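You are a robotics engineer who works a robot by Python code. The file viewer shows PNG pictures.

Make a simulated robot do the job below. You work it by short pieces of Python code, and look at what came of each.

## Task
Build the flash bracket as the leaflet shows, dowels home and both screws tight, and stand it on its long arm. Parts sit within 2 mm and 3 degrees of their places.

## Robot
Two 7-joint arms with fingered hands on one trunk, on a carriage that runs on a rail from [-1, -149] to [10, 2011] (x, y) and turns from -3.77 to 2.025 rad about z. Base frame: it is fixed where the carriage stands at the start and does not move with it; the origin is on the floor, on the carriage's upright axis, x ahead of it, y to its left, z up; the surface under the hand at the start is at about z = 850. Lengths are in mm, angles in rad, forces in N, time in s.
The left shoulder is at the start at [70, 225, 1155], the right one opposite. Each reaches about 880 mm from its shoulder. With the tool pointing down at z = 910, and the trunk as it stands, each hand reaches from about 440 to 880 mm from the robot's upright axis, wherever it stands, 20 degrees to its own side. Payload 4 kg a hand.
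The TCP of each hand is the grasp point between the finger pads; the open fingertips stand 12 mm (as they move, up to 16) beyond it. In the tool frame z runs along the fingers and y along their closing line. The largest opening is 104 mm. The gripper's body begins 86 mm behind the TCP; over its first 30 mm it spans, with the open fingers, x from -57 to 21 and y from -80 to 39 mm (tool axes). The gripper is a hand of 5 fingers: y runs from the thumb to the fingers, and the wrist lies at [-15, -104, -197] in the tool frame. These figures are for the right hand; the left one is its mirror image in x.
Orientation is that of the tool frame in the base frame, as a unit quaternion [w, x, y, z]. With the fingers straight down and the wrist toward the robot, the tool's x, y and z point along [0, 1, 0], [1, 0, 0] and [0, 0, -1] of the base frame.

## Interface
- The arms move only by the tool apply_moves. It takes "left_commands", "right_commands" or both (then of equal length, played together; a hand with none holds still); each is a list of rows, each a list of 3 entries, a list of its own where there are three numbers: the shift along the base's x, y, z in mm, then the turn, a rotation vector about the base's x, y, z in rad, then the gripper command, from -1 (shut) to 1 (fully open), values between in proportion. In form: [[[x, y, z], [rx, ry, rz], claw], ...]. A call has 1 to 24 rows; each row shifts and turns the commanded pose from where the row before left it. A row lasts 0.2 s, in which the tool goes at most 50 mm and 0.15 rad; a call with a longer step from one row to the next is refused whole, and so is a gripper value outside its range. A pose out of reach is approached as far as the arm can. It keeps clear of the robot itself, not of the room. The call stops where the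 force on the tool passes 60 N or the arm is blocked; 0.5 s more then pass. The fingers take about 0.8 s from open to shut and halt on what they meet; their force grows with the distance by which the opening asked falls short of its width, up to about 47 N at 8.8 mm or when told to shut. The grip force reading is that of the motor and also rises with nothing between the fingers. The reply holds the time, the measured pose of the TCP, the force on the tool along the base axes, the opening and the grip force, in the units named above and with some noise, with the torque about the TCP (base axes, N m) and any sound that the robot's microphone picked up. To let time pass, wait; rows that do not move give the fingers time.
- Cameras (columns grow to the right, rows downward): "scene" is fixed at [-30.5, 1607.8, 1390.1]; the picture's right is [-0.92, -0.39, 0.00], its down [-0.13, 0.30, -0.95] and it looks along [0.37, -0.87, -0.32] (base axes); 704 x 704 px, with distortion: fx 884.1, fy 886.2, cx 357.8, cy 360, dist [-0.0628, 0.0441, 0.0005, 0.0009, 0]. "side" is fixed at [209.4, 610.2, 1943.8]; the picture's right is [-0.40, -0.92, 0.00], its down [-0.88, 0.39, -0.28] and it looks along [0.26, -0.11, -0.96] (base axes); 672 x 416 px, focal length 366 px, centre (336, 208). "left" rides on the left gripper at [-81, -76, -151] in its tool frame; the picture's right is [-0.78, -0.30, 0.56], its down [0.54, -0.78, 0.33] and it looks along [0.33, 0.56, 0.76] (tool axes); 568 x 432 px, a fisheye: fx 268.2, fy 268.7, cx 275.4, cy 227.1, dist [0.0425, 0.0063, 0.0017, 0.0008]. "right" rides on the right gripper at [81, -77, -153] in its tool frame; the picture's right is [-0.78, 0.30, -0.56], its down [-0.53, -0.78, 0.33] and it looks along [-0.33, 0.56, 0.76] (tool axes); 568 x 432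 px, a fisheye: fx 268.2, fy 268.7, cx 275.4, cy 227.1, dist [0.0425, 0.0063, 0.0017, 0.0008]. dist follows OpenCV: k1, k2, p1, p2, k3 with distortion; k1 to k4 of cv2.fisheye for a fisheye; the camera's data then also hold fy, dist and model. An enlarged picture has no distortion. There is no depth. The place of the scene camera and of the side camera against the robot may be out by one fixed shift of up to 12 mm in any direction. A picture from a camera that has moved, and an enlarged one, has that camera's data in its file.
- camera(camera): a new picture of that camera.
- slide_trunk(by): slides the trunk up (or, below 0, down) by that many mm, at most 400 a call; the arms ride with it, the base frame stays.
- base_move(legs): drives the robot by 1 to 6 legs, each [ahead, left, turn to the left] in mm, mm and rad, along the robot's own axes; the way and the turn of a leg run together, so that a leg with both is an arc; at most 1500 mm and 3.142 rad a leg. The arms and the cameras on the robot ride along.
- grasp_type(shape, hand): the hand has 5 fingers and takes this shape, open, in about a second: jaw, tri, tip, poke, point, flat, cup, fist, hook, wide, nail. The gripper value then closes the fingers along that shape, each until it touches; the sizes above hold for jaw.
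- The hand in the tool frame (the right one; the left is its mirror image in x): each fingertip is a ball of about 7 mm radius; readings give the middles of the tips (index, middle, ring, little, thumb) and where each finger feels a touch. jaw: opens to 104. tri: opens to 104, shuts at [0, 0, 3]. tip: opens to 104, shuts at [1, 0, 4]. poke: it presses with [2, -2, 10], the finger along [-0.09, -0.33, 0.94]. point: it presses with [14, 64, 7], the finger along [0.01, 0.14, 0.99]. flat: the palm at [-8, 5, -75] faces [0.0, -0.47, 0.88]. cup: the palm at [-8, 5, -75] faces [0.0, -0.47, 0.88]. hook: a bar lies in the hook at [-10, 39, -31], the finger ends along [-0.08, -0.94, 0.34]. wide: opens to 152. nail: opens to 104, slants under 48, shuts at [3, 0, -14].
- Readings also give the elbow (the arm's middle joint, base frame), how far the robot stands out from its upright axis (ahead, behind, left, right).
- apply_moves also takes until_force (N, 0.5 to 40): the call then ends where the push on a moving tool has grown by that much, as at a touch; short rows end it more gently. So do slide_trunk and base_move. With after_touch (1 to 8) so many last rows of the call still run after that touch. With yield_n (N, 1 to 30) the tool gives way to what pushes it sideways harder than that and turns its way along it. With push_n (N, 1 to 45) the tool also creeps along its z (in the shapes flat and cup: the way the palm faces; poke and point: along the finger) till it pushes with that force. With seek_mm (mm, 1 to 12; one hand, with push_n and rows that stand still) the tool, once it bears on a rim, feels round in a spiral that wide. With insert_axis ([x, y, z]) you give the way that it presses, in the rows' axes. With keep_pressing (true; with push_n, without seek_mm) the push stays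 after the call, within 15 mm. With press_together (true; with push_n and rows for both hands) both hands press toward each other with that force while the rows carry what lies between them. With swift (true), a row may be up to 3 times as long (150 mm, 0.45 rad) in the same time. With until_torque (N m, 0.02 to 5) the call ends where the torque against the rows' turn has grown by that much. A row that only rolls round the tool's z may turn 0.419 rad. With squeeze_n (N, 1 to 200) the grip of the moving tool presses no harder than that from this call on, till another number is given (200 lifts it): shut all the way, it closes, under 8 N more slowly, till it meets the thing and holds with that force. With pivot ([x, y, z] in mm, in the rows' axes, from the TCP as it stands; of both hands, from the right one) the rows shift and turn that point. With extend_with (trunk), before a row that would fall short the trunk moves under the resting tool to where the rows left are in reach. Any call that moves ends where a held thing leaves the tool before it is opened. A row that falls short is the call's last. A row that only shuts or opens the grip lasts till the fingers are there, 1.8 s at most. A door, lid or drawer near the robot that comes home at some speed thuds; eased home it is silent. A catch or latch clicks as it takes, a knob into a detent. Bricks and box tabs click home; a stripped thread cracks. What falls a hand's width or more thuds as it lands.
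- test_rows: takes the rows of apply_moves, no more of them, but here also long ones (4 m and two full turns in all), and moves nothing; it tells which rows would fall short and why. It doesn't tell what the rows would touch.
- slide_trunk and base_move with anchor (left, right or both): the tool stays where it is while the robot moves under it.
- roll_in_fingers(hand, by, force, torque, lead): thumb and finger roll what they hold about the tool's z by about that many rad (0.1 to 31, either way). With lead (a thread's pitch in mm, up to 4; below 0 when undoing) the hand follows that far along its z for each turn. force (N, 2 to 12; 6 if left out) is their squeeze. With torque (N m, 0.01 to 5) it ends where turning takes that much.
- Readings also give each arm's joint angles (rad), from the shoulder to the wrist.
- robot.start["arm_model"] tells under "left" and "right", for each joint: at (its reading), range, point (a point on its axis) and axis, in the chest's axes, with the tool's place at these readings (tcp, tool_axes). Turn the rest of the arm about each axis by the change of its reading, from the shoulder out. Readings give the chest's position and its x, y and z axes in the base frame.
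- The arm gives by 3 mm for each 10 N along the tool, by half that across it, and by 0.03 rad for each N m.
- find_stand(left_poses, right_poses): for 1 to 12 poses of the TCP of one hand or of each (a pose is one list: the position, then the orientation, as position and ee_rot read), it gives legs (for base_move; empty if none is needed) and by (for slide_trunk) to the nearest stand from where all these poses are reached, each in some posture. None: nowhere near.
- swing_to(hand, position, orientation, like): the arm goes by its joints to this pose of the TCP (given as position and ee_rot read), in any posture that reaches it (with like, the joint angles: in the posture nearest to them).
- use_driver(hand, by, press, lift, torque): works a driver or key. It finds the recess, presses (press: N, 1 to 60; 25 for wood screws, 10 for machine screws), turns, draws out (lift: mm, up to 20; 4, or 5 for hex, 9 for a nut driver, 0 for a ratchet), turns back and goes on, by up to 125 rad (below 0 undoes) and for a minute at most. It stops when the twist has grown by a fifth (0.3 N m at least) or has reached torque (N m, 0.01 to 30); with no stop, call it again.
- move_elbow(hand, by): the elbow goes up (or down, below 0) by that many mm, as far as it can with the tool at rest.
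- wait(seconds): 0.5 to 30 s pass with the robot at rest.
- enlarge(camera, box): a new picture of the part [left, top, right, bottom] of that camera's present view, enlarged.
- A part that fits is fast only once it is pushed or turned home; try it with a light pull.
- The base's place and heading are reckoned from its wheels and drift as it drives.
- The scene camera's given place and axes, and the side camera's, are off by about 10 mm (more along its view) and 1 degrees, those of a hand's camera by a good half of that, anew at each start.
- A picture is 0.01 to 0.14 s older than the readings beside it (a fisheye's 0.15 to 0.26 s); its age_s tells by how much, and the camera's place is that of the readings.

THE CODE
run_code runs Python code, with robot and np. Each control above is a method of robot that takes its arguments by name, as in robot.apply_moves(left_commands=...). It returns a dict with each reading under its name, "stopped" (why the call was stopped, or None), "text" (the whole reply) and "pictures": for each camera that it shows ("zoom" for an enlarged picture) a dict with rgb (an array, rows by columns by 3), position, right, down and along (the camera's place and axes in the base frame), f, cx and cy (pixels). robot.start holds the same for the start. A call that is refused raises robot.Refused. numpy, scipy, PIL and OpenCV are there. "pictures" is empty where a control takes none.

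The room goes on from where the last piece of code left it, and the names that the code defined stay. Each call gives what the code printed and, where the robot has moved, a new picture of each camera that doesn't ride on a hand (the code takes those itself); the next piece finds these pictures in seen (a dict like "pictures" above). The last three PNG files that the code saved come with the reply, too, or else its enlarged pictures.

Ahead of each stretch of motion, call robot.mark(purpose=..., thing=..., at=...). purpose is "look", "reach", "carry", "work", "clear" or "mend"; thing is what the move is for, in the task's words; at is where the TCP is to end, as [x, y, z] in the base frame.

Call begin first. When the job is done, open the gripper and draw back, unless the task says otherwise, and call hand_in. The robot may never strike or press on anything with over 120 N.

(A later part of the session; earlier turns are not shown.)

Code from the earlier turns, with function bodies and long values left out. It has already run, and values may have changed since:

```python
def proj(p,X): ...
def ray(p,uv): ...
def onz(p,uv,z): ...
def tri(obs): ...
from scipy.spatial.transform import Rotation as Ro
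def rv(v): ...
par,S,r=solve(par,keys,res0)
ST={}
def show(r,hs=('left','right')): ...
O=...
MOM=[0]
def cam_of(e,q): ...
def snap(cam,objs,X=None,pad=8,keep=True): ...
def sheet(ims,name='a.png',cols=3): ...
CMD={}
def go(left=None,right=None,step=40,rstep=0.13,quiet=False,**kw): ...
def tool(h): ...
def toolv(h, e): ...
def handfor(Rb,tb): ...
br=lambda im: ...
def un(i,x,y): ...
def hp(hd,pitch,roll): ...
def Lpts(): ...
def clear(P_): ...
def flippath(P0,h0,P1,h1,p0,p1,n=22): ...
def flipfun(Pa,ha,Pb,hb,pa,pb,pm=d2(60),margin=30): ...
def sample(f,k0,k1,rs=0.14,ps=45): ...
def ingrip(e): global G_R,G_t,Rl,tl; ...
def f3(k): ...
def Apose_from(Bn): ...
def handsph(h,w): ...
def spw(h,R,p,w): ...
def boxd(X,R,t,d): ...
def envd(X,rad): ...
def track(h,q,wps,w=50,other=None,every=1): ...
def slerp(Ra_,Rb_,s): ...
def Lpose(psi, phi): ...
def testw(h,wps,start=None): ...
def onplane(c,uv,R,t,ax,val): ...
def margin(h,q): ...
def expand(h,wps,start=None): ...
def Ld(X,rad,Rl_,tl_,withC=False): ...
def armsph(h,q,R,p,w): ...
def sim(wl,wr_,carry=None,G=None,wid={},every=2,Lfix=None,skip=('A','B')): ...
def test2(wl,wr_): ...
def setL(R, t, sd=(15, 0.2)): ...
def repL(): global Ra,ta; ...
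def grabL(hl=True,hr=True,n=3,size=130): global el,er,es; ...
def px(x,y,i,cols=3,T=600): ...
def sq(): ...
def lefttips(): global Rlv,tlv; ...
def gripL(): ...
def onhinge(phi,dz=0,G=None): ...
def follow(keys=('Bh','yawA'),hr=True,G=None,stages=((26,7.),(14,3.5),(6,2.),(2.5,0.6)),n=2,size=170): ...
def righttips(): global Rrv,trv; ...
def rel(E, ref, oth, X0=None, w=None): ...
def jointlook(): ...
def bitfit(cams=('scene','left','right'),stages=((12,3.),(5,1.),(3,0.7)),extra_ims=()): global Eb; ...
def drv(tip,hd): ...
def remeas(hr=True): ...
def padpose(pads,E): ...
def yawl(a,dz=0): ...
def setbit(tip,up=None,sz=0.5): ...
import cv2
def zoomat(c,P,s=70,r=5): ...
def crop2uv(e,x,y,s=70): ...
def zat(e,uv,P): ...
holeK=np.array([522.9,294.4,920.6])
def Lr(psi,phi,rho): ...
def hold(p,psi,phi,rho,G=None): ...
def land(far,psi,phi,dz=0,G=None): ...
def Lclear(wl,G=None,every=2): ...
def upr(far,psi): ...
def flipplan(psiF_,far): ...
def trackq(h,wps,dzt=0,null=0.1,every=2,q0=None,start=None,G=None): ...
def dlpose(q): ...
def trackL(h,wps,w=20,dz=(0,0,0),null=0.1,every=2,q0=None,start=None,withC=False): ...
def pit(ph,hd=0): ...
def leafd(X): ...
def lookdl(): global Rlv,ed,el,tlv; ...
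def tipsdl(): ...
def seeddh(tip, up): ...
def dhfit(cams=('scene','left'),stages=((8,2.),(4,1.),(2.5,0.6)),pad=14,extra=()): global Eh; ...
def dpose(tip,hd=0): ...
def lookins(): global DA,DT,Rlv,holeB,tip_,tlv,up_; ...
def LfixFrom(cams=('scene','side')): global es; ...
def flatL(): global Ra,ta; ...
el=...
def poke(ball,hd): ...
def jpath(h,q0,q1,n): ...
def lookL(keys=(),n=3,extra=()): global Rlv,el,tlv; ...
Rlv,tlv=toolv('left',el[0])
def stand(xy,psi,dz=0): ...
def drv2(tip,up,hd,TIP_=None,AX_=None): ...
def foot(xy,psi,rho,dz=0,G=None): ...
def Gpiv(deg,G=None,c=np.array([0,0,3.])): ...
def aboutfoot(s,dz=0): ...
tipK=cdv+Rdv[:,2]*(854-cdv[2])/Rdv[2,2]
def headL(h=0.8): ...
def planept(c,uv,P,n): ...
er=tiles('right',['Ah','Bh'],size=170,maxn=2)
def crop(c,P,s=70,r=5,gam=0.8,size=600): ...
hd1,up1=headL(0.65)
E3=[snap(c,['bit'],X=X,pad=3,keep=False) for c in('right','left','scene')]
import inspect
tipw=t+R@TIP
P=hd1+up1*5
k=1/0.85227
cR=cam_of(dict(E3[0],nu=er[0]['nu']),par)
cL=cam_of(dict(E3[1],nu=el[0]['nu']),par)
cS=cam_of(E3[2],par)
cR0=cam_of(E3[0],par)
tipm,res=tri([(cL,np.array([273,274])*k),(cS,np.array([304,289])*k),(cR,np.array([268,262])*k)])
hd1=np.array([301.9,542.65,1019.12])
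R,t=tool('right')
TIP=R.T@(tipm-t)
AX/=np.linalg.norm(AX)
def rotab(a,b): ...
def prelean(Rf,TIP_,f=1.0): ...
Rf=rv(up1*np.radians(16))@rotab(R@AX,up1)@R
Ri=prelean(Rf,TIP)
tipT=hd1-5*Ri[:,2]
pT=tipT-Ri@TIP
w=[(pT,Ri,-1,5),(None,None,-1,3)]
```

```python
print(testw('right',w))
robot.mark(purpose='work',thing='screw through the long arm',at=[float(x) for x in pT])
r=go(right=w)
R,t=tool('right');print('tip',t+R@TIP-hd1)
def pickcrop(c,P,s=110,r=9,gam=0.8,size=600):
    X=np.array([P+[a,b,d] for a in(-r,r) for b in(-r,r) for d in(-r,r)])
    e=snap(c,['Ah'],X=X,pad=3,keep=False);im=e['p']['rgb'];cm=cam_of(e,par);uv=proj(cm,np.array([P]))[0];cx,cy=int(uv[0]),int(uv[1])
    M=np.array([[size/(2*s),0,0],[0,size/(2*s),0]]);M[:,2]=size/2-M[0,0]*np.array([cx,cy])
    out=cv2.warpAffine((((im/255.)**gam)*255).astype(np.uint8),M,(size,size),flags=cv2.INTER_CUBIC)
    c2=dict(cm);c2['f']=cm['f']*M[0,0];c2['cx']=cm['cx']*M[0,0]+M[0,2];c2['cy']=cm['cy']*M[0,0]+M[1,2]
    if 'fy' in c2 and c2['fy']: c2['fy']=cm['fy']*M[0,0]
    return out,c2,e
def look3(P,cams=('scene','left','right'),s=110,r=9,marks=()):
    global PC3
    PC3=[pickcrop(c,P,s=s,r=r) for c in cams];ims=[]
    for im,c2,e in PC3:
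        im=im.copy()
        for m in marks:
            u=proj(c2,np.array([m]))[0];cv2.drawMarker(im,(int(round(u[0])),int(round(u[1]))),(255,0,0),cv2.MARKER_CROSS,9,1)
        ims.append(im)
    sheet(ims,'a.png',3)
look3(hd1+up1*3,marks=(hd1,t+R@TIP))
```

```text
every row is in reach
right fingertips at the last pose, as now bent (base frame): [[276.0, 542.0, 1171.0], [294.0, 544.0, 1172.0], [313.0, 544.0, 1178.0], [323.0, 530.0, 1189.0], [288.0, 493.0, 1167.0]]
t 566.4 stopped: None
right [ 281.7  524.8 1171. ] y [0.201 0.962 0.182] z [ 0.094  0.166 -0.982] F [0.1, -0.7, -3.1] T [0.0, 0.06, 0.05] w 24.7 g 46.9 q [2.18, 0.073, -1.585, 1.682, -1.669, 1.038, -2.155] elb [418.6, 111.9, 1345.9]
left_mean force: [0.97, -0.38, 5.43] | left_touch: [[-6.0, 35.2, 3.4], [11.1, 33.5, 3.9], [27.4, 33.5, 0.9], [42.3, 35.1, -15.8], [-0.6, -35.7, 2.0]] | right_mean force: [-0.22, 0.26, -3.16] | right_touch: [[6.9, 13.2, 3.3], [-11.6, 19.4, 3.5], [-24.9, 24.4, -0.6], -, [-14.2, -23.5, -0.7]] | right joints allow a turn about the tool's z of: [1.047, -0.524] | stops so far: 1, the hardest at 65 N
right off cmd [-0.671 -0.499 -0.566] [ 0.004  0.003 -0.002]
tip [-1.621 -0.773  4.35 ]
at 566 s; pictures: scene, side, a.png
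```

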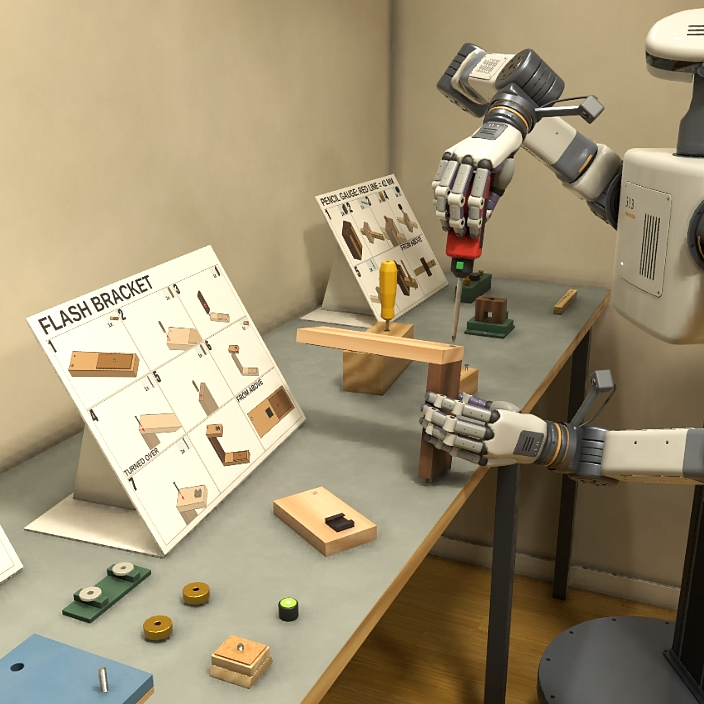

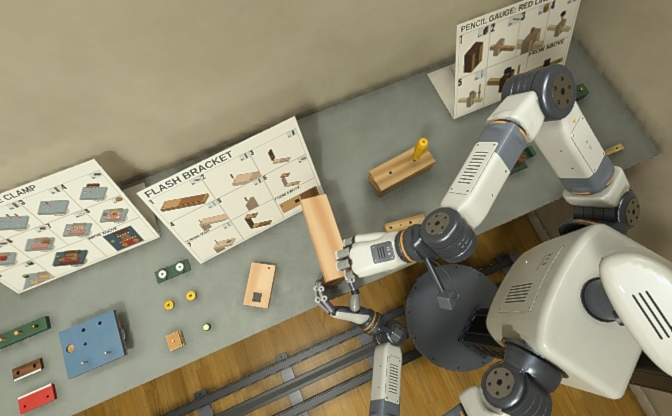

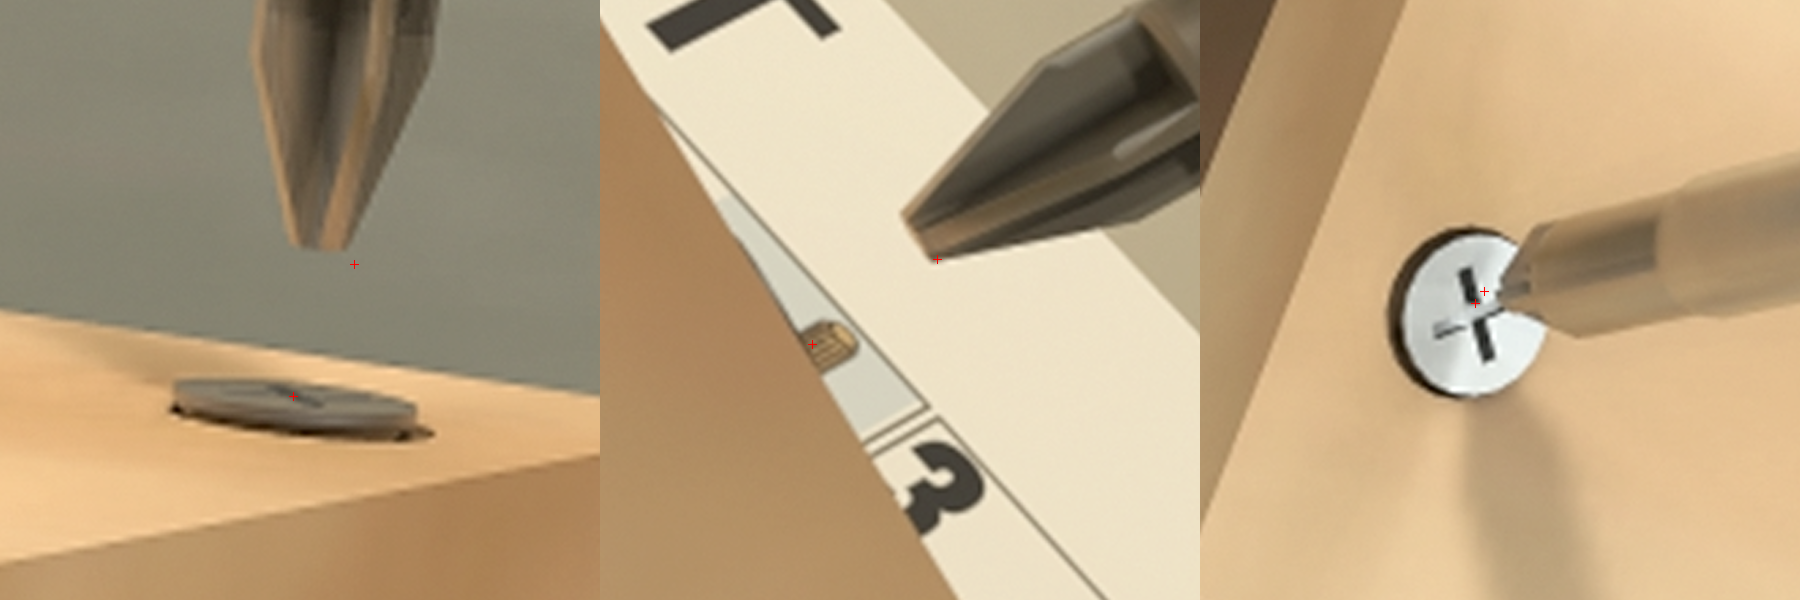

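```python
cs,cl,cr_=[p[1] for p in PC3]
H,res=tri([(cs,(293,397)),(cr_,(275,313))]);print(H,res)
T,res=tri([(cs,(320,249)),(cr_,(297,301))]);print(T,res,T-H)
d=T-H;z=R[:,2];print('hit offset',d+z*(d@up1)/(-z@up1))
```

```text
[ 302.035  542.228 1018.959] [0.010816003633037563, 0.01081600363309032]
[ 301.282  541.564 1023.614] [0.2649938359898746, 0.2649938359897863] [-0.754 -0.664  4.655]
hit offset [-0.306  0.13   0.026]
at 566 s; pictures: none, as the robot has not moved
```

```python
hd1=H.copy();R0_,t0_=tool('right')
r=robot.use_driver(hand='right',by=125,press=30,lift=4);MOM[0]+=1
show(r)
R,t=tool('right');CMD['right']=(R,t);print('lean',np.degrees(Ro.from_matrix(R@R0_.T).as_rotvec()),'axis',R@AX,'tip',t+R@TIP-hd1)
look3(hd1+up1*2,marks=(hd1,t+R@TIP))
```

```text
t 588.4 stopped: the driver has come to a stand: the screw is home, or wants a harder push
left [300.7 575.  954.2] y [0.039 0.976 0.215] z [ 0.972 -0.087  0.218] F [1.5, 0.8, 4.6] T [0.24, 0.06, -0.1] w 48.5 g 46.9 q [0.503, 1.1, -1.372, 2.128, 1.857, 1.316, 0.45] elb [-147.2, 642.2, 1005.3]
right [ 289.4  517.1 1162.5] y [0.149 0.962 0.23 ] z [ 0.069  0.222 -0.973] F [0.0, 0.1, -2.9] T [-0.03, 0.09, 0.01] w 26.5 g 47.0 q [2.128, 0.145, -1.583, 1.756, -1.735, 0.969, -2.161] elb [438.6, 97.3, 1332.3]
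left_touch: [[-8.3, 34.9, 3.7], [12.1, 33.9, 2.7], [27.6, 33.1, -0.4], [41.8, 34.9, -15.9], [-0.1, -36.8, 3.0]] | right_touch: [[9.6, 8.6, 1.7], [-10.9, 19.1, 4.4], [-25.6, 23.1, -0.4], -, [-16.4, -25.4, -1.0]] | stops so far: 1, the hardest at 65 N | turned: 0.0 | stopped: the driver has come to a stand: the screw is home, or wants a harder push
lean [2.928 0.864 3.199] axis [-0.005 -0.212  0.977] tip [ 3.065  3.196 -4.477]
at 588 s; pictures: scene, side, a.png
```

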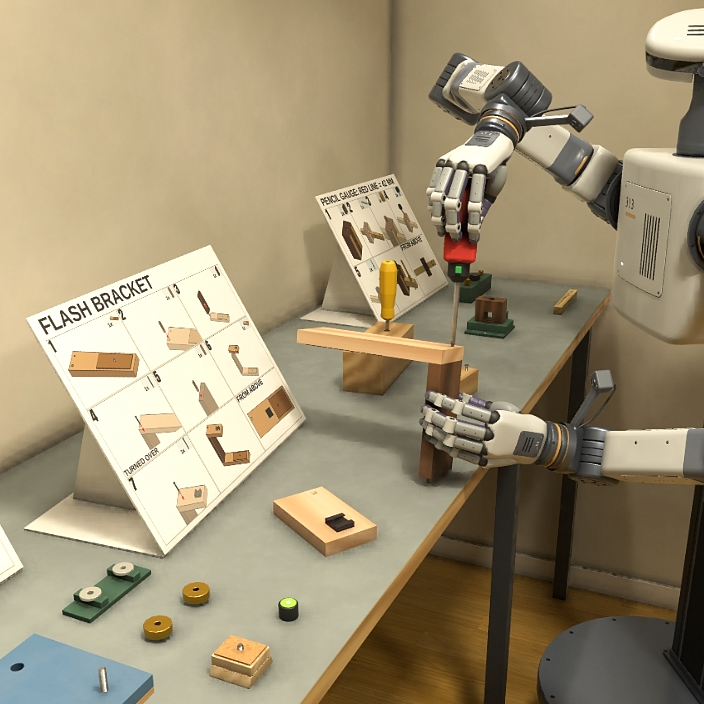

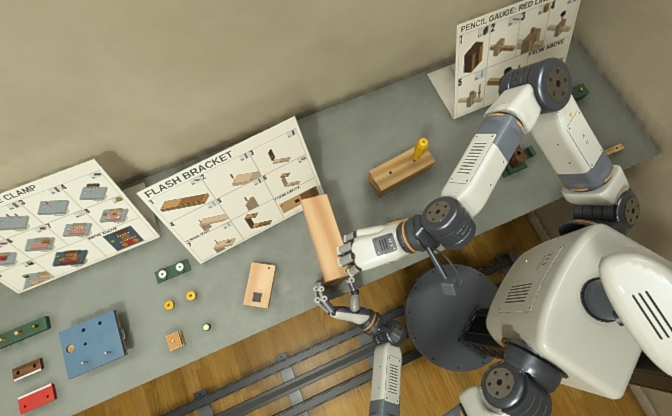

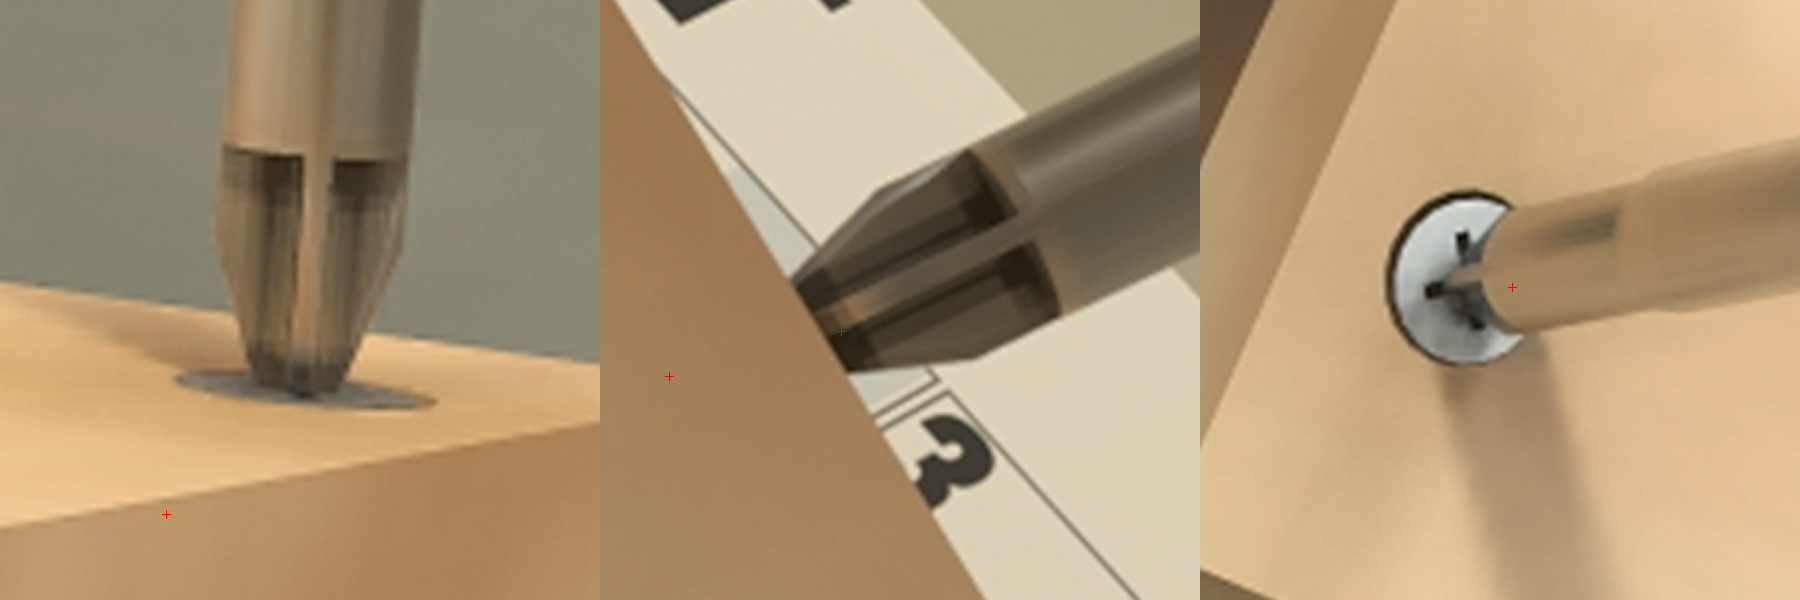

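```python
follow(keys=('Bh','yawA'),hr=True)
```

```text
[('scene', 373, 0.12), ('side', 386, 0.54), ('left', 100, 0.34), ('left', 99, 0.03), ('right', 325, 0.18)]
yaw [0.702] gap [-0.021] ta [ 294.504  561.62  1022.278] phi 1.5107066504483124 psi -6.126771589720747 v_z -0.19890123568243434
 far [array([ 516.9,  577. , 1005.9]), array([509.5, 508.8, 992. ])] Bend [array([315.2, 627.6, 864.2]), array([307.9, 559.4, 850.3]), array([297.3, 629.4, 864.7]), array([290. , 561.2, 850.7])]
left in L [ 8.446 -0.011 68.401] rot vs plan [ -3.175 -13.679   1.243]
[[  8.248 -36.829  59.253]
 [ 13.542 -38.727  78.811]
 [ 12.935 -38.512  93.582]
 [  3.751 -38.938 110.519]
 [ 13.845  39.745  68.651]]
[array([  8.1, -34.8,  58.9]), array([ 12. , -34.3,  79. ]), array([ 12.7, -33.8,  94.8]), array([  0.9, -35.2, 112.3]), array([13.4, 36.6, 68.1])]
sheet scale 0.8522727272727273
at 588 s; pictures: a.png
```

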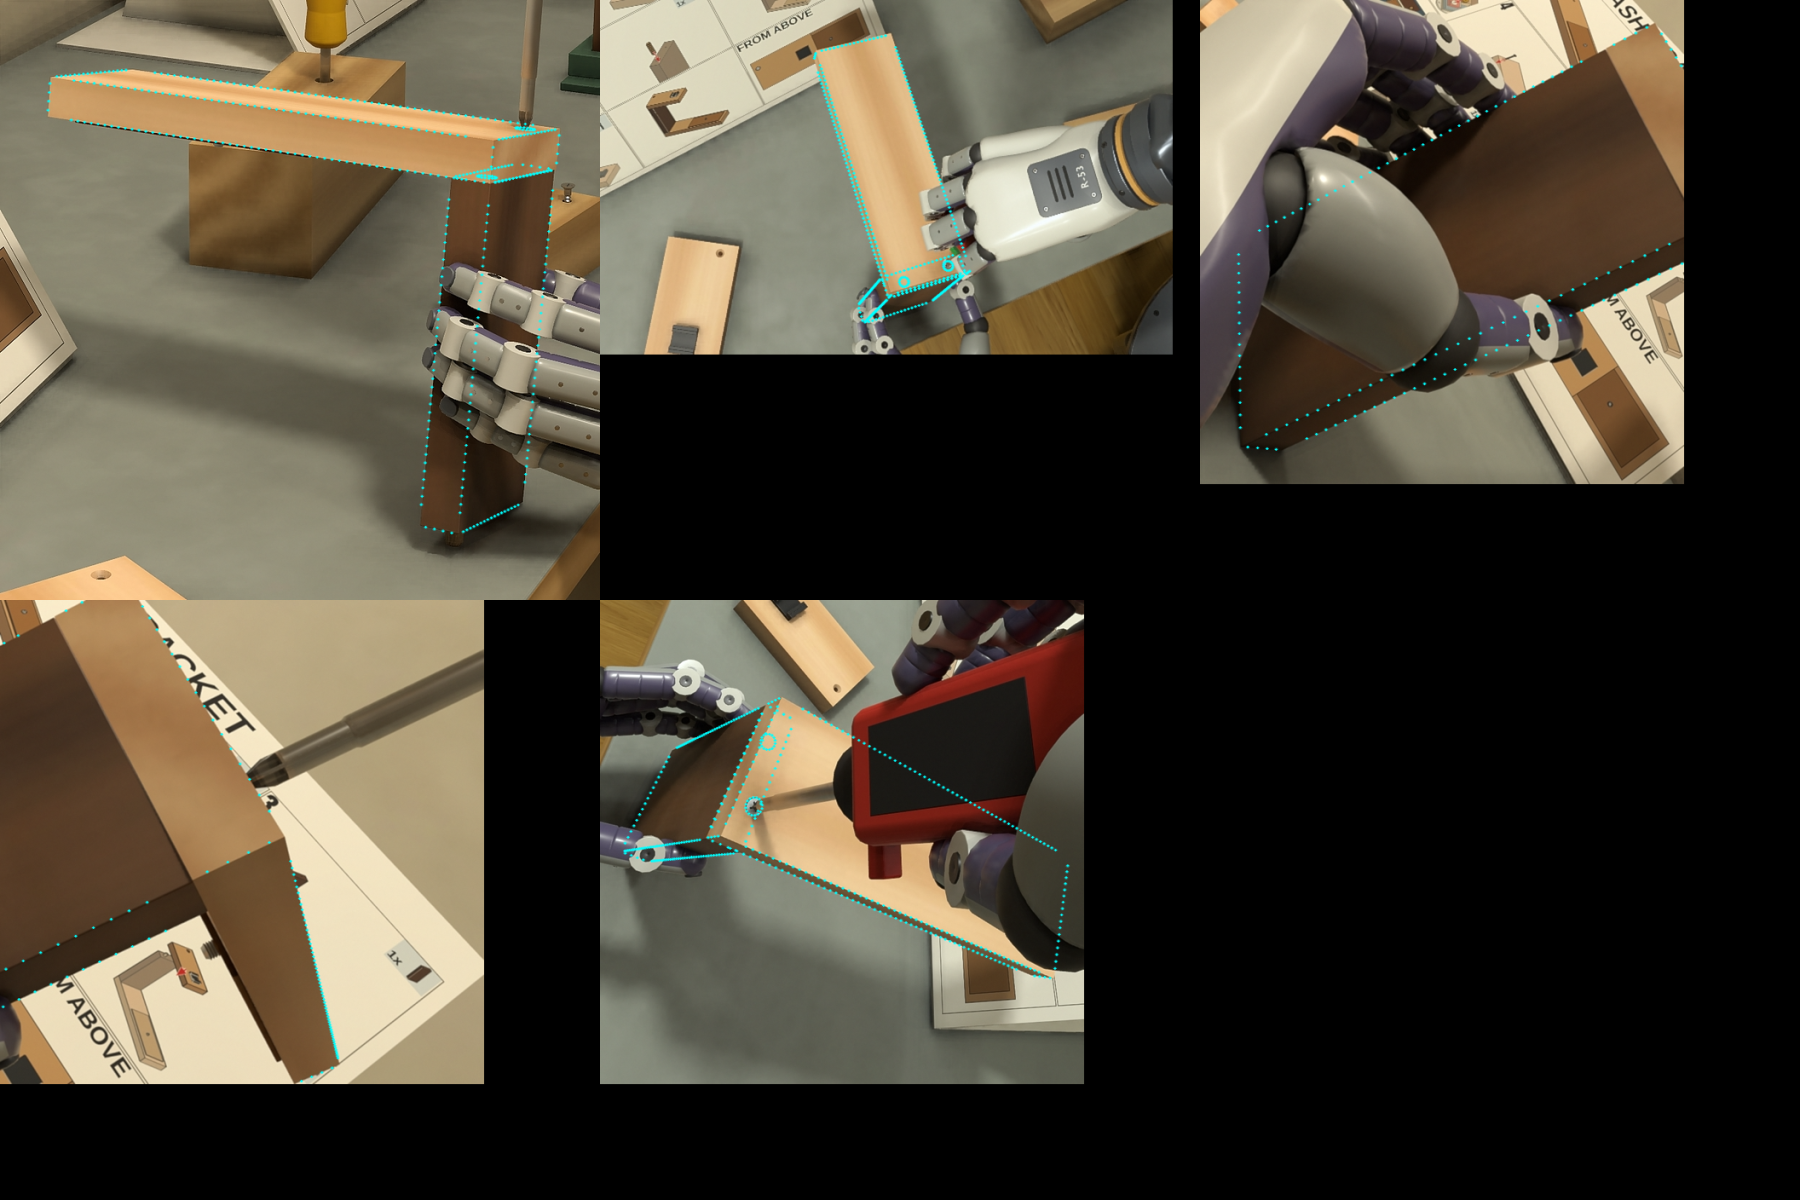

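```python
R,t=tool('right')
P=t+R@[-10,0,20]
ims=[pickcrop(c,P,s=s_,r=55)[0] for c,s_ in(('scene',300),('side',200),('right',280))]
sheet(ims,'a.png',3)
print(ST['right_fingertips'],ST['right_touch'])
```

```text
[[11.9, 12.8, 2.2], [-8.3, 23.3, 4.0], [-28.5, 28.1, 0.6], [-42.3, 18.0, -12.0], [-18.0, -29.2, -0.7]] [[9.6, 8.6, 1.7], [-10.9, 19.1, 4.4], [-25.6, 23.1, -0.4], None, [-16.4, -25.4, -1.0]]
at 588 s; pictures: a.png
```

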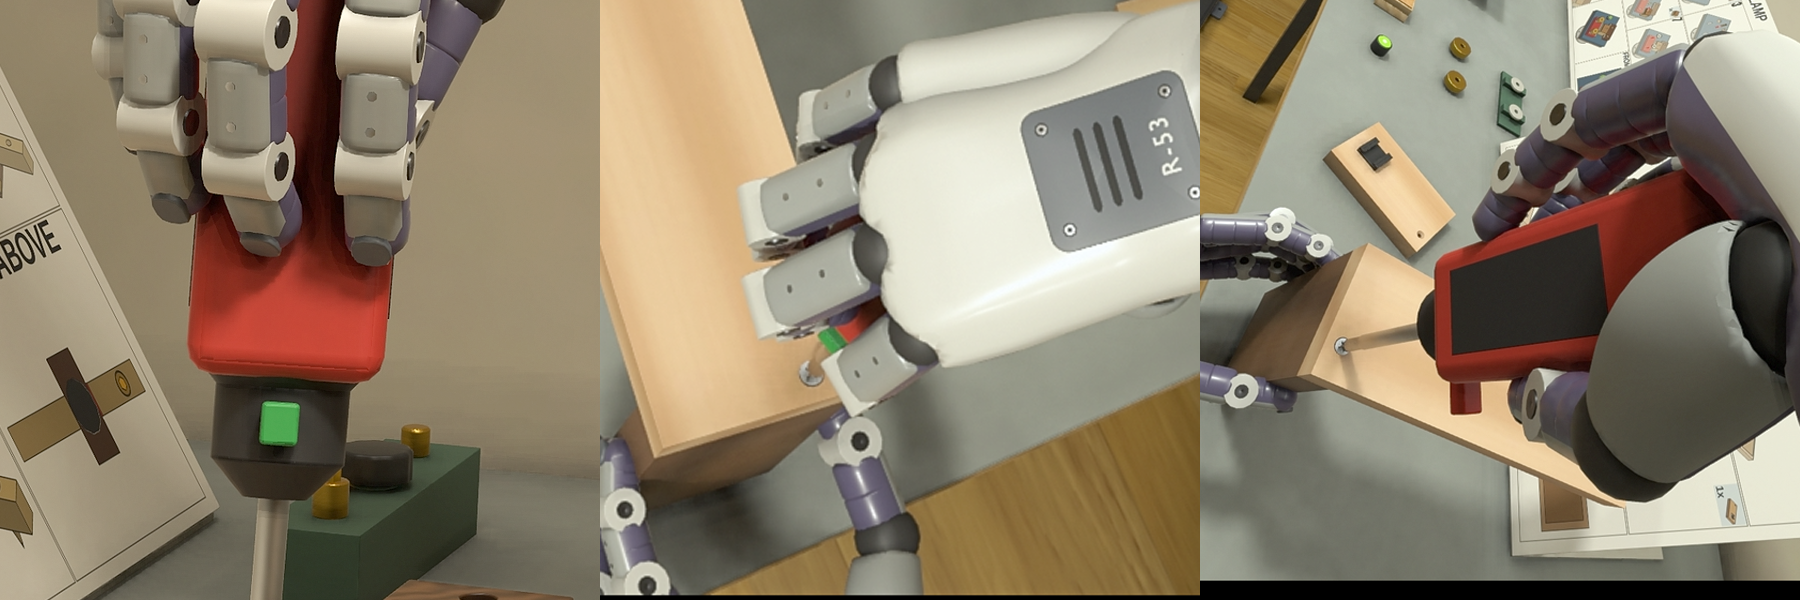

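```python
GL=gripL();CMD['left']=(Rlv,tlv)
setbit(hd1-up1*2.8+[-0.3,0,0],up1);bitfit()
Rv,tv=toolv('right',er[0]);Rb,tb=O['bit'].pose(par);TIP=Rv.T@(tb-tv);AX=Rv.T@Rb[:,2];print(TIP,AX,tv,tool('right')[1])
CMD['right']=(Rv,tv)
p1=tv+up1*28
pK,RK=drv2(np.r_[tipK[:2],945],np.array([0,0,1.]),-16)
pm,Rm=drv2(np.array([420,400,1040.]),np.array([0,-0.08,0.997]),28)
wr=[(p1,None,-1,2),(pm,Rm,-1,8),(pK+[0,0,22],RK,-1,7),(pK,RK,-1,2),(None,None,-1,3)]
print(pK,np.degrees(np.arctan2(Rv[1,1],Rv[0,1])));test2(None,wr);Q=sim(None,wr,wid={'right':40,'left':70},every=3)
```

```text
[('scene', 14, 1.53), ('left', 32, 0.76), ('right', 10, 1.59)]
[ 302.445  543.595 1016.227    0.214   -0.014   -0.   ] [0.146 0.177 0.499 0.002 0.003 0.   ] axis [-0.013 -0.212  0.977]
sheet scale 0.8522727272727273
[ -3.106  -6.827 150.297] [-0.055  0.019 -0.998] [ 289.803  517.285 1163.853] [ 289.494  517.887 1162.857]
[ 529.694  304.921 1095.003] 81.23066741451515
22 rows: every row is in reach
3 hands 221 Lmin z -0.0
    r [ 306.  498. 1191.] [ 2.19  0.18 -1.56  1.75 -1.67  1.06 -2.12] e0 elb [ 435.   77. 1347.] L (166, 184) {}
6 hands 239 Lmin z -0.0
    r [ 354.  456. 1191.] [ 2.26  0.25 -1.62  1.79 -1.64  1.24 -1.87] e0 elb [ 432.   50. 1364.] L (173, 199) {}
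9 hands 266 Lmin z -0.0
    r [ 402.  414. 1191.] [ 2.31  0.29 -1.69  1.77 -1.57  1.41 -1.68] e0 elb [ 429.   31. 1373.] L (185, 230) {}
12 hands 282 Lmin z -0.0
    r [ 450.  373. 1169.] [ 2.33  0.32 -1.79  1.76 -1.55  1.55 -1.48] e0 elb [ 433.   20. 1373.] L (189, 252) {}
15 hands 302 Lmin z -0.0
    r [ 498.  332. 1138.] [ 2.3   0.35 -1.91  1.74 -1.54  1.66 -1.29] e0 elb [ 441.   15. 1364.] L (201, 279) {}
18 hands 318 Lmin z -0.0
    r [ 530.  305. 1106.] [ 2.26  0.36 -1.99  1.71 -1.53  1.71 -1.16] e0 elb [ 452.   15. 1350.] L (205, 297) {'driver': 16}
21 hands 313 Lmin z -0.0
    r [ 530.  305. 1095.] [ 2.24  0.37 -2.    1.72 -1.54  1.69 -1.14] e0 elb [ 454.   16. 1346.] L (200, 289) {'driver': 6}
22 hands 313 Lmin z -0.0
    r [ 530.  305. 1095.] [ 2.24  0.37 -2.    1.72 -1.54  1.69 -1.14] e0 elb [ 454.   16. 1346.] L (200, 289) {'driver': 6}
at 588 s; pictures: scene, side, a.png
```

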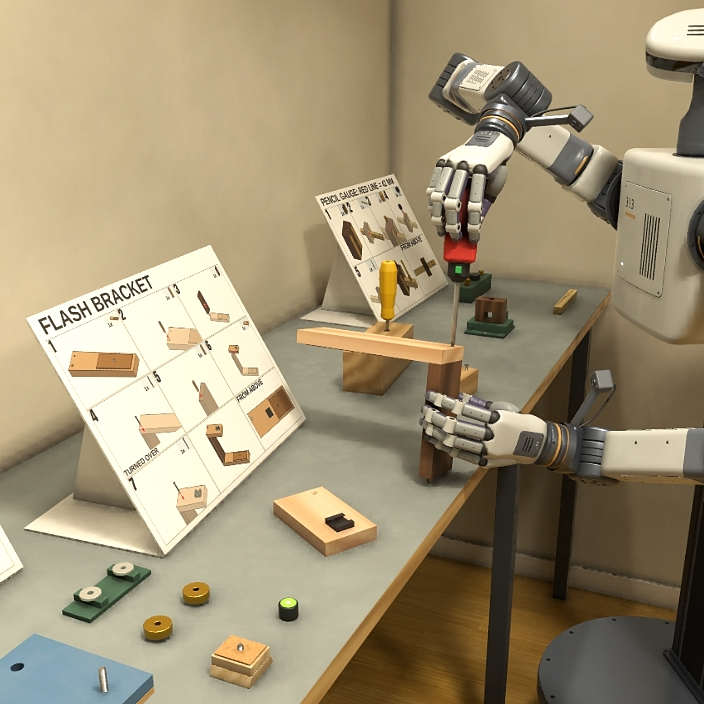

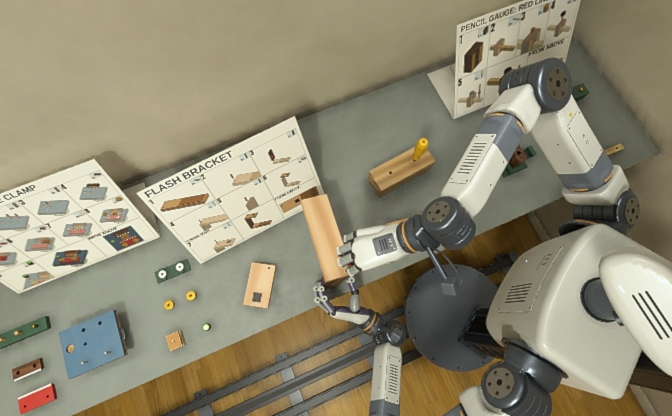

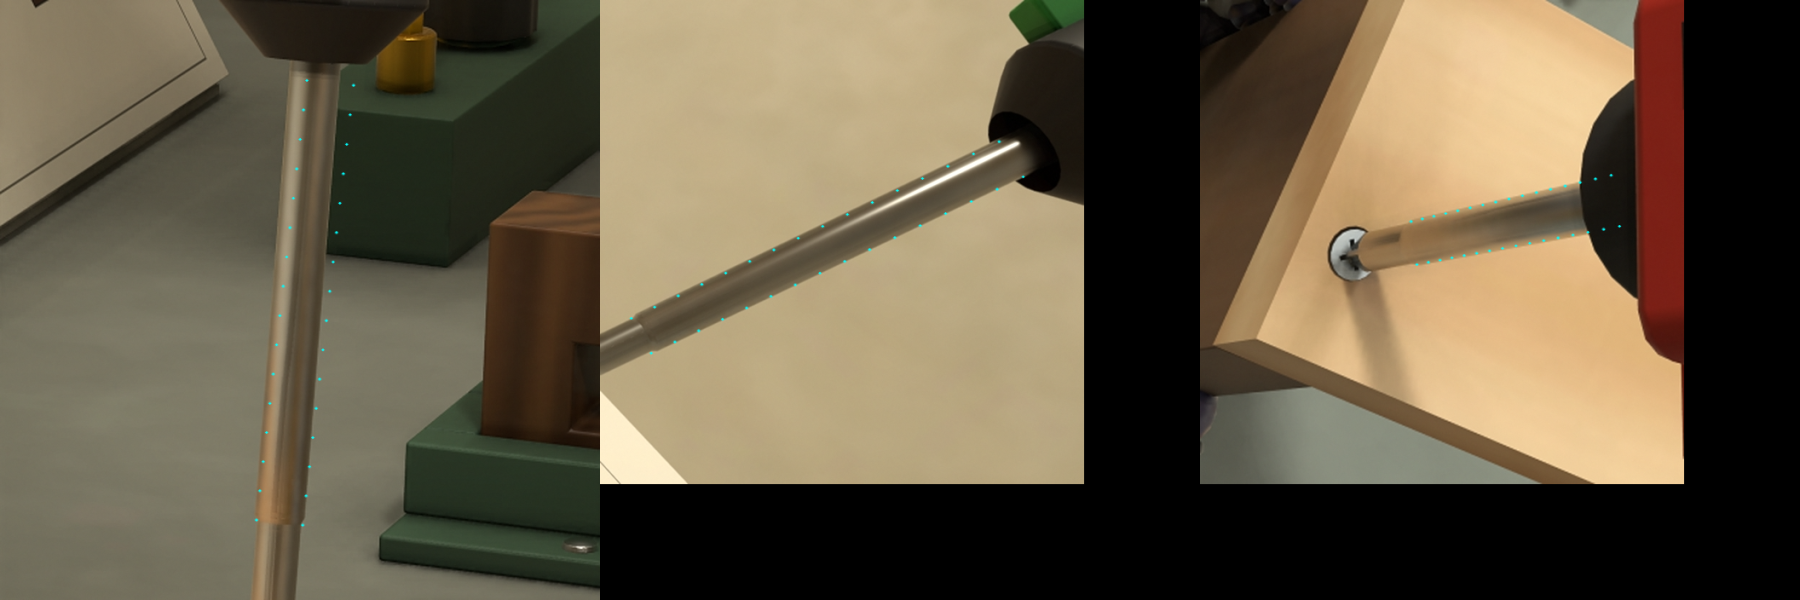

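```python
def plane2(c,u1,u2):
    r1,r2=[np.ravel(ray(c,np.array([u],float))) for u in(u1,u2)];n=np.cross(r1[-3:],r2[-3:]);return n/np.linalg.norm(n)
def axis2(obs):
    N=np.array([plane2(c,a,b) for c,a,b in obs]);ax=np.linalg.svd(N)[2][-1];ax*=np.sign(ax[2]);print('res',np.round(N@ax,4));return ax
Cb=[cam_of(e,par) for e in Eb]
ax=axis2([(Cb[0],np.array([315,68])*k,np.array([280,518])*k),(Cb[1],np.array([42,331])*k,np.array([411,159])*k),(Cb[2],np.array([216,243])*k,np.array([378,208])*k)]);print(ax)
AX=Rv.T@ax;TIP=Rv.T@(hd1-up1*2.6+[-0.3,0,0]-tv);print(AX,TIP)
pK,RK=drv2(np.r_[tipK[:2],945],np.array([0,0,1.]),-16)
pm,Rm=drv2(np.array([420,400,1040.]),np.array([0,-0.08,0.997]),28)
wr=[(tv+ax*28,None,-1,2),(pm,Rm,-1,8),(pK+[0,0,22],RK,-1,7),(pK,RK,-1,2),(None,None,-1,3)]
X,rad=spw('right',RK,pK-[0,0,91],40);print(pK,envd(X,rad))
```

```text
res [-0.001 -0.009  0.009]
[ 0.02  -0.201  0.979]
[-0.086  0.035 -0.996] [ -2.553  -7.704 149.88 ]
[ 529.405  309.322 1094.277] {'table': 139, 'holder': 145, 'block': 69, 'C': 370, 'driver': -7, 'yellow': 26, 'leaflet': 192, 'A': 129, 'B': 218}
at 588 s; pictures: none, as the robot has not moved
```

```python
robot.mark(purpose='mend',thing='driver, twisted in the fingers',at=[float(x) for x in pK-[0,0,91]])
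r=go(right=wr)
R,t=tool('right');tw=t+R@TIP;print('tip',tw)
look3(np.r_[tipK[:2],932],cams=('scene','side','right'),s=200,r=22,marks=(np.array(holeK),tw))
```

```text
t 592.9 stopped: None
right [ 529.4  309.  1092.1] y [ 0.961 -0.274  0.039] z [ 0.014 -0.095 -0.995] F [-0.1, 0.8, -3.4] T [0.06, 0.02, -0.01] w 24.9 g 47.3 q [2.232, 0.33, -2.002, 1.696, -1.548, 1.719, -1.147] elb [454.0, 30.1, 1344.6]
left_mean force: [0.91, 0.26, 5.1] | left_touch: [[-5.3, 34.7, 4.6], [10.7, 32.8, 3.3], [27.0, 32.8, -0.2], [41.5, 33.3, -16.1], [-0.3, -36.9, 2.6]] | right_mean force: [0.08, 0.14, -3.25] | right_touch: [[5.0, 10.3, 1.7], [-11.7, 18.9, 3.7], [-28.7, 28.3, -66.0], -, [-21.2, -24.6, -1.7]] | right joints allow a turn about the tool's z of: [1.396, -1.571] | stops so far: 1, the hardest at 65 N
right off cmd [-0.996 -0.14  -1.476] [-0.003 -0.004 -0.003]
tip [522.318 294.505 943.545]
at 593 s; pictures: scene, side, a.png
```

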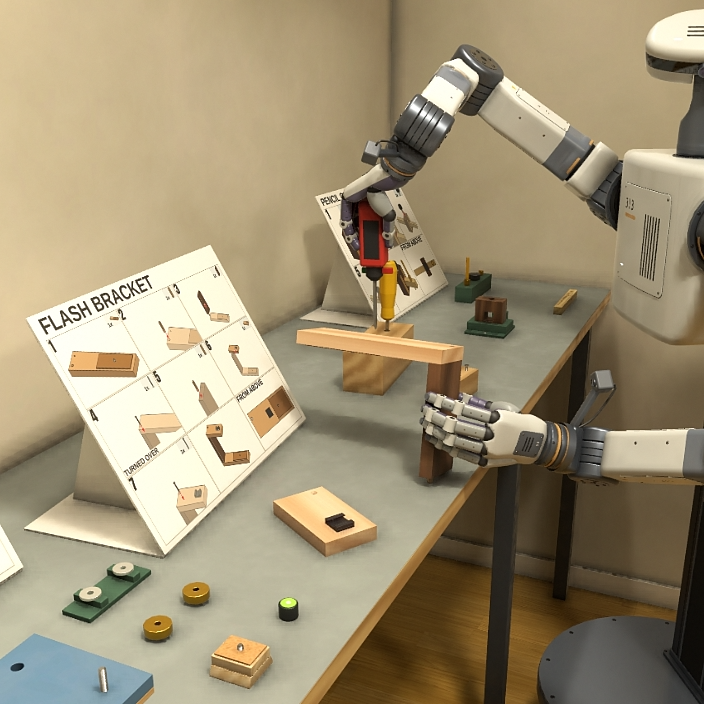

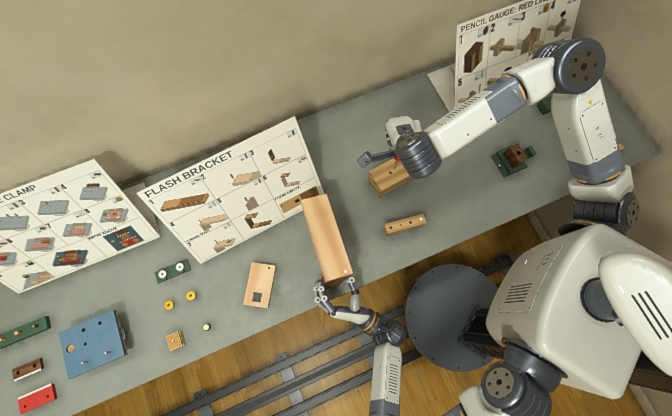

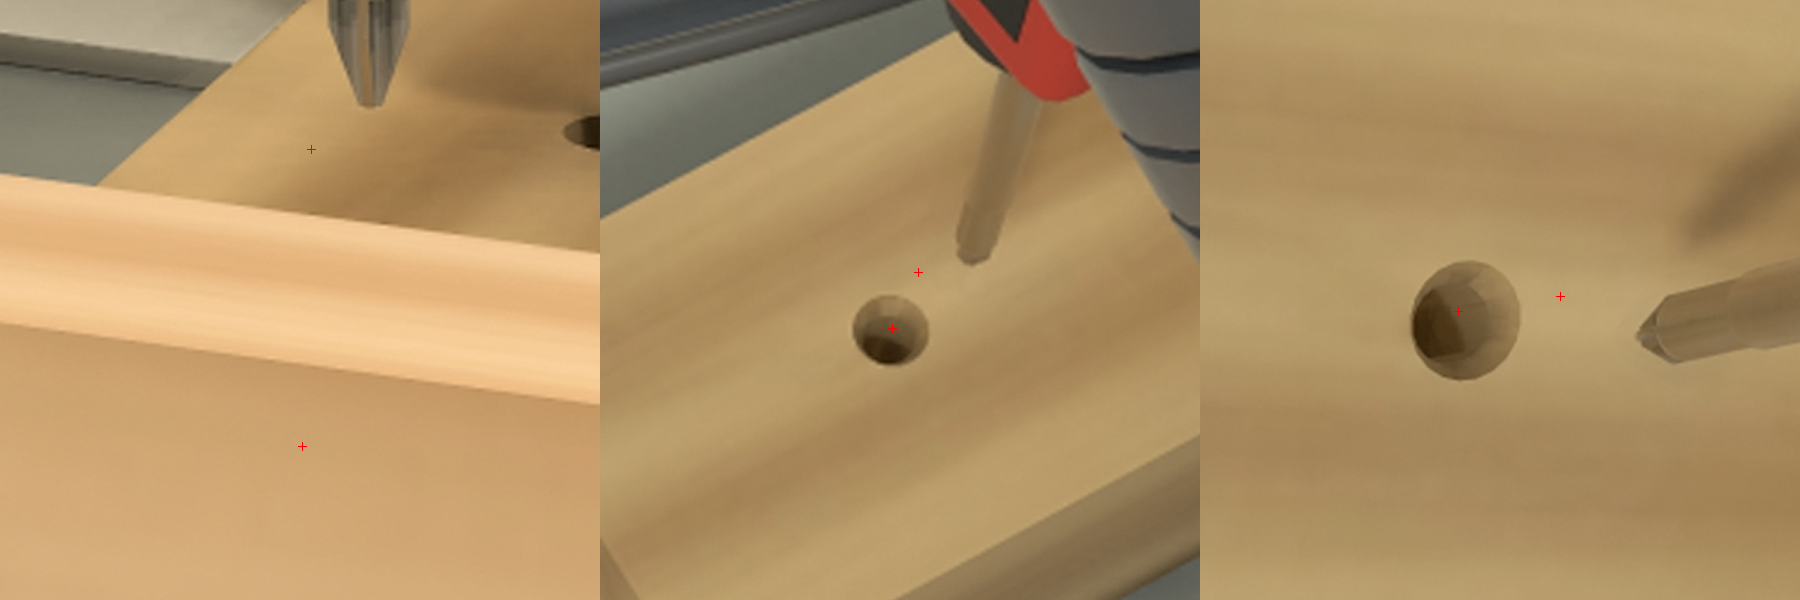

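```python
cs,cd,cr_=[p[1] for p in PC3]
T,res=tri([(cs,(370,106)),(cd,(374,259)),(cr_,(436,338))]);print(T,res)
print('hole',onz(cd,(291,330),920.6),onz(cr_,(266,320),920.6))
look3(T+[0,0,45],cams=('scene','side','right'),s=290,r=45,marks=(T,T+[0,0,35],T+[0,0,70]))
```

```text
[520.234 287.14  945.097] [0.45980725317131077, 0.25187978070668177, 0.5689181283596342]
hole [[522.706 294.711 920.6  ]] [[522.22  293.476 920.6  ]]
at 593 s; pictures: a.png
```

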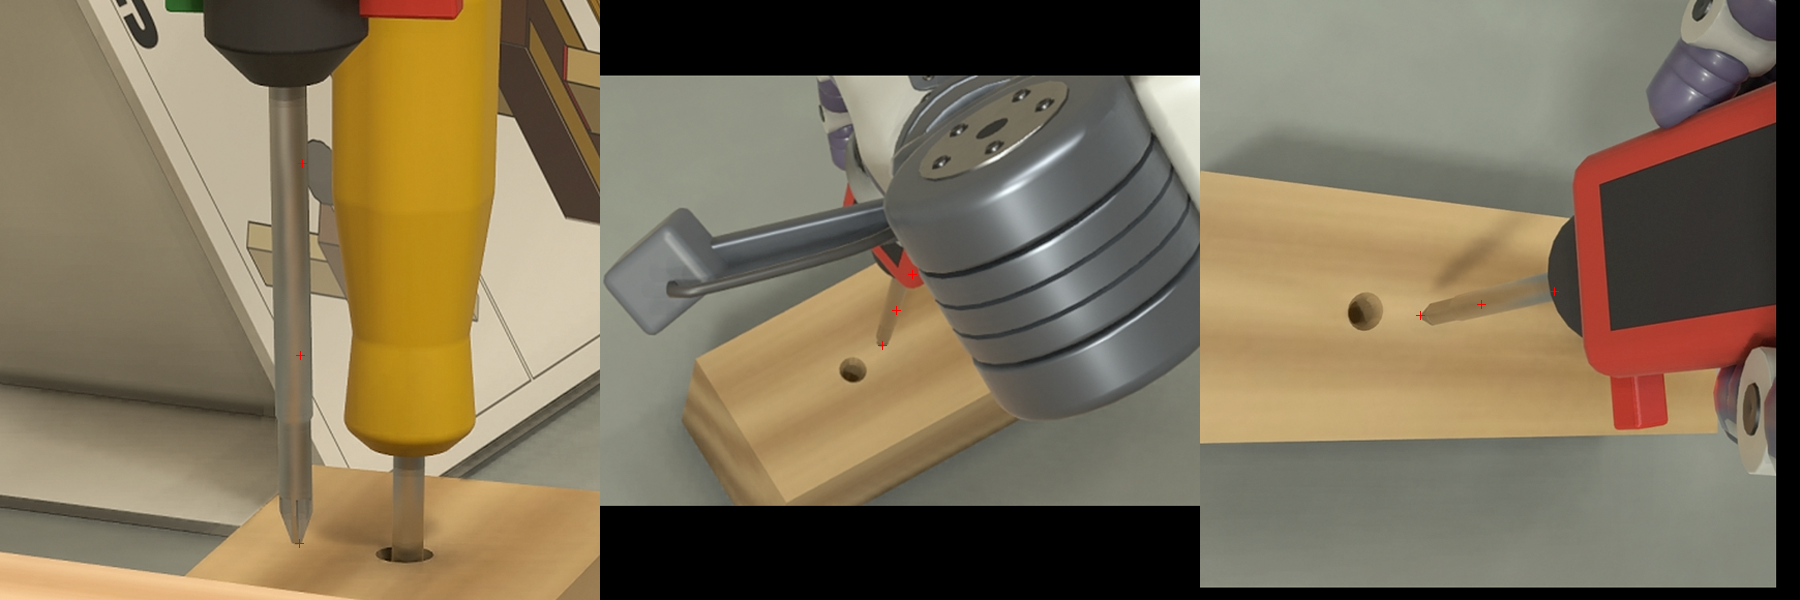

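```python
cs2,cd2,cr2=[p[1] for p in PC3]
ax=axis2([(cs2,(296,541),(288,90)),(cr2,(221,316),(349,288)),(cd,(374,259),(421,90))]);print(ax)
R,t=tool('right');CMD['right']=(R,t);TIP=R.T@(T-t);AX=R.T@ax;print(TIP,AX)
# body heading from the pad's lower edge in the hand camera
a_,b_=[np.ravel(onz(cr2,u,T[2]+118)) for u in((400,184),(411,330))];print('body heading',np.degrees(np.arctan2(*(a_-b_)[1::-1])),np.linalg.norm(a_-b_))
```

```text
res [-0.  0.  0.]
[-0.004  0.07   0.998]
[-10.314  -7.603 149.013] [-0.022  0.016 -1.   ]
body heading 12.523086480199773 27.121874919898875
at 593 s; pictures: none, as the robot has not moved
```

```python
Z1=np.array([0,0,1.])
pK,RK=drv2(np.r_[522.7,294.6,932],Z1,-17)
X,rad=spw('right',RK,pK-[0,0,79],40);print(pK,envd(X,rad))
r=go(right=[(pK,RK,-1,3),(None,None,-1,1)])
R,t=tool('right');print(t+R@TIP)
look3(np.r_[tipK[:2],928],cams=('scene','side','right'),s=200,r=22,marks=(np.array(holeK),t+R@TIP))
```

```text
[ 531.695  306.071 1080.851] {'table': 138, 'holder': 147, 'block': 68, 'C': 383, 'driver': -11, 'yellow': 21, 'leaflet': 196, 'A': 141, 'B': 229}
t 594.2 stopped: None
right [ 532.5  305.9 1080.2] y [ 0.959 -0.283  0.013] z [ 0.006 -0.025 -1.   ] F [-0.4, -0.3, -2.8] T [0.02, -0.02, 0.01] w 24.9 g 47.1 q [2.217, 0.382, -2.0, 1.749, -1.578, 1.667, -1.091] elb [460.8, 14.1, 1337.8]
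left_touch: [[-6.9, 34.0, 3.5], [10.6, 32.8, 4.1], [27.3, 33.2, -0.5], [42.5, 33.2, -14.8], [-0.7, -36.1, 2.2]] | right_touch: [[4.9, 10.1, 2.1], [-11.6, 19.0, 4.0], [-28.4, 27.7, -65.1], -, [-20.6, -23.6, -2.2]] | right joints allow a turn about the tool's z of: [4.538, -1.571] | stops so far: 1, the hardest at 65 N
right off cmd [ 0.627  0.271 -1.061] [0.001 0.004 0.005]
[522.816 294.918 930.967]
at 594 s; pictures: scene, side, a.png
```

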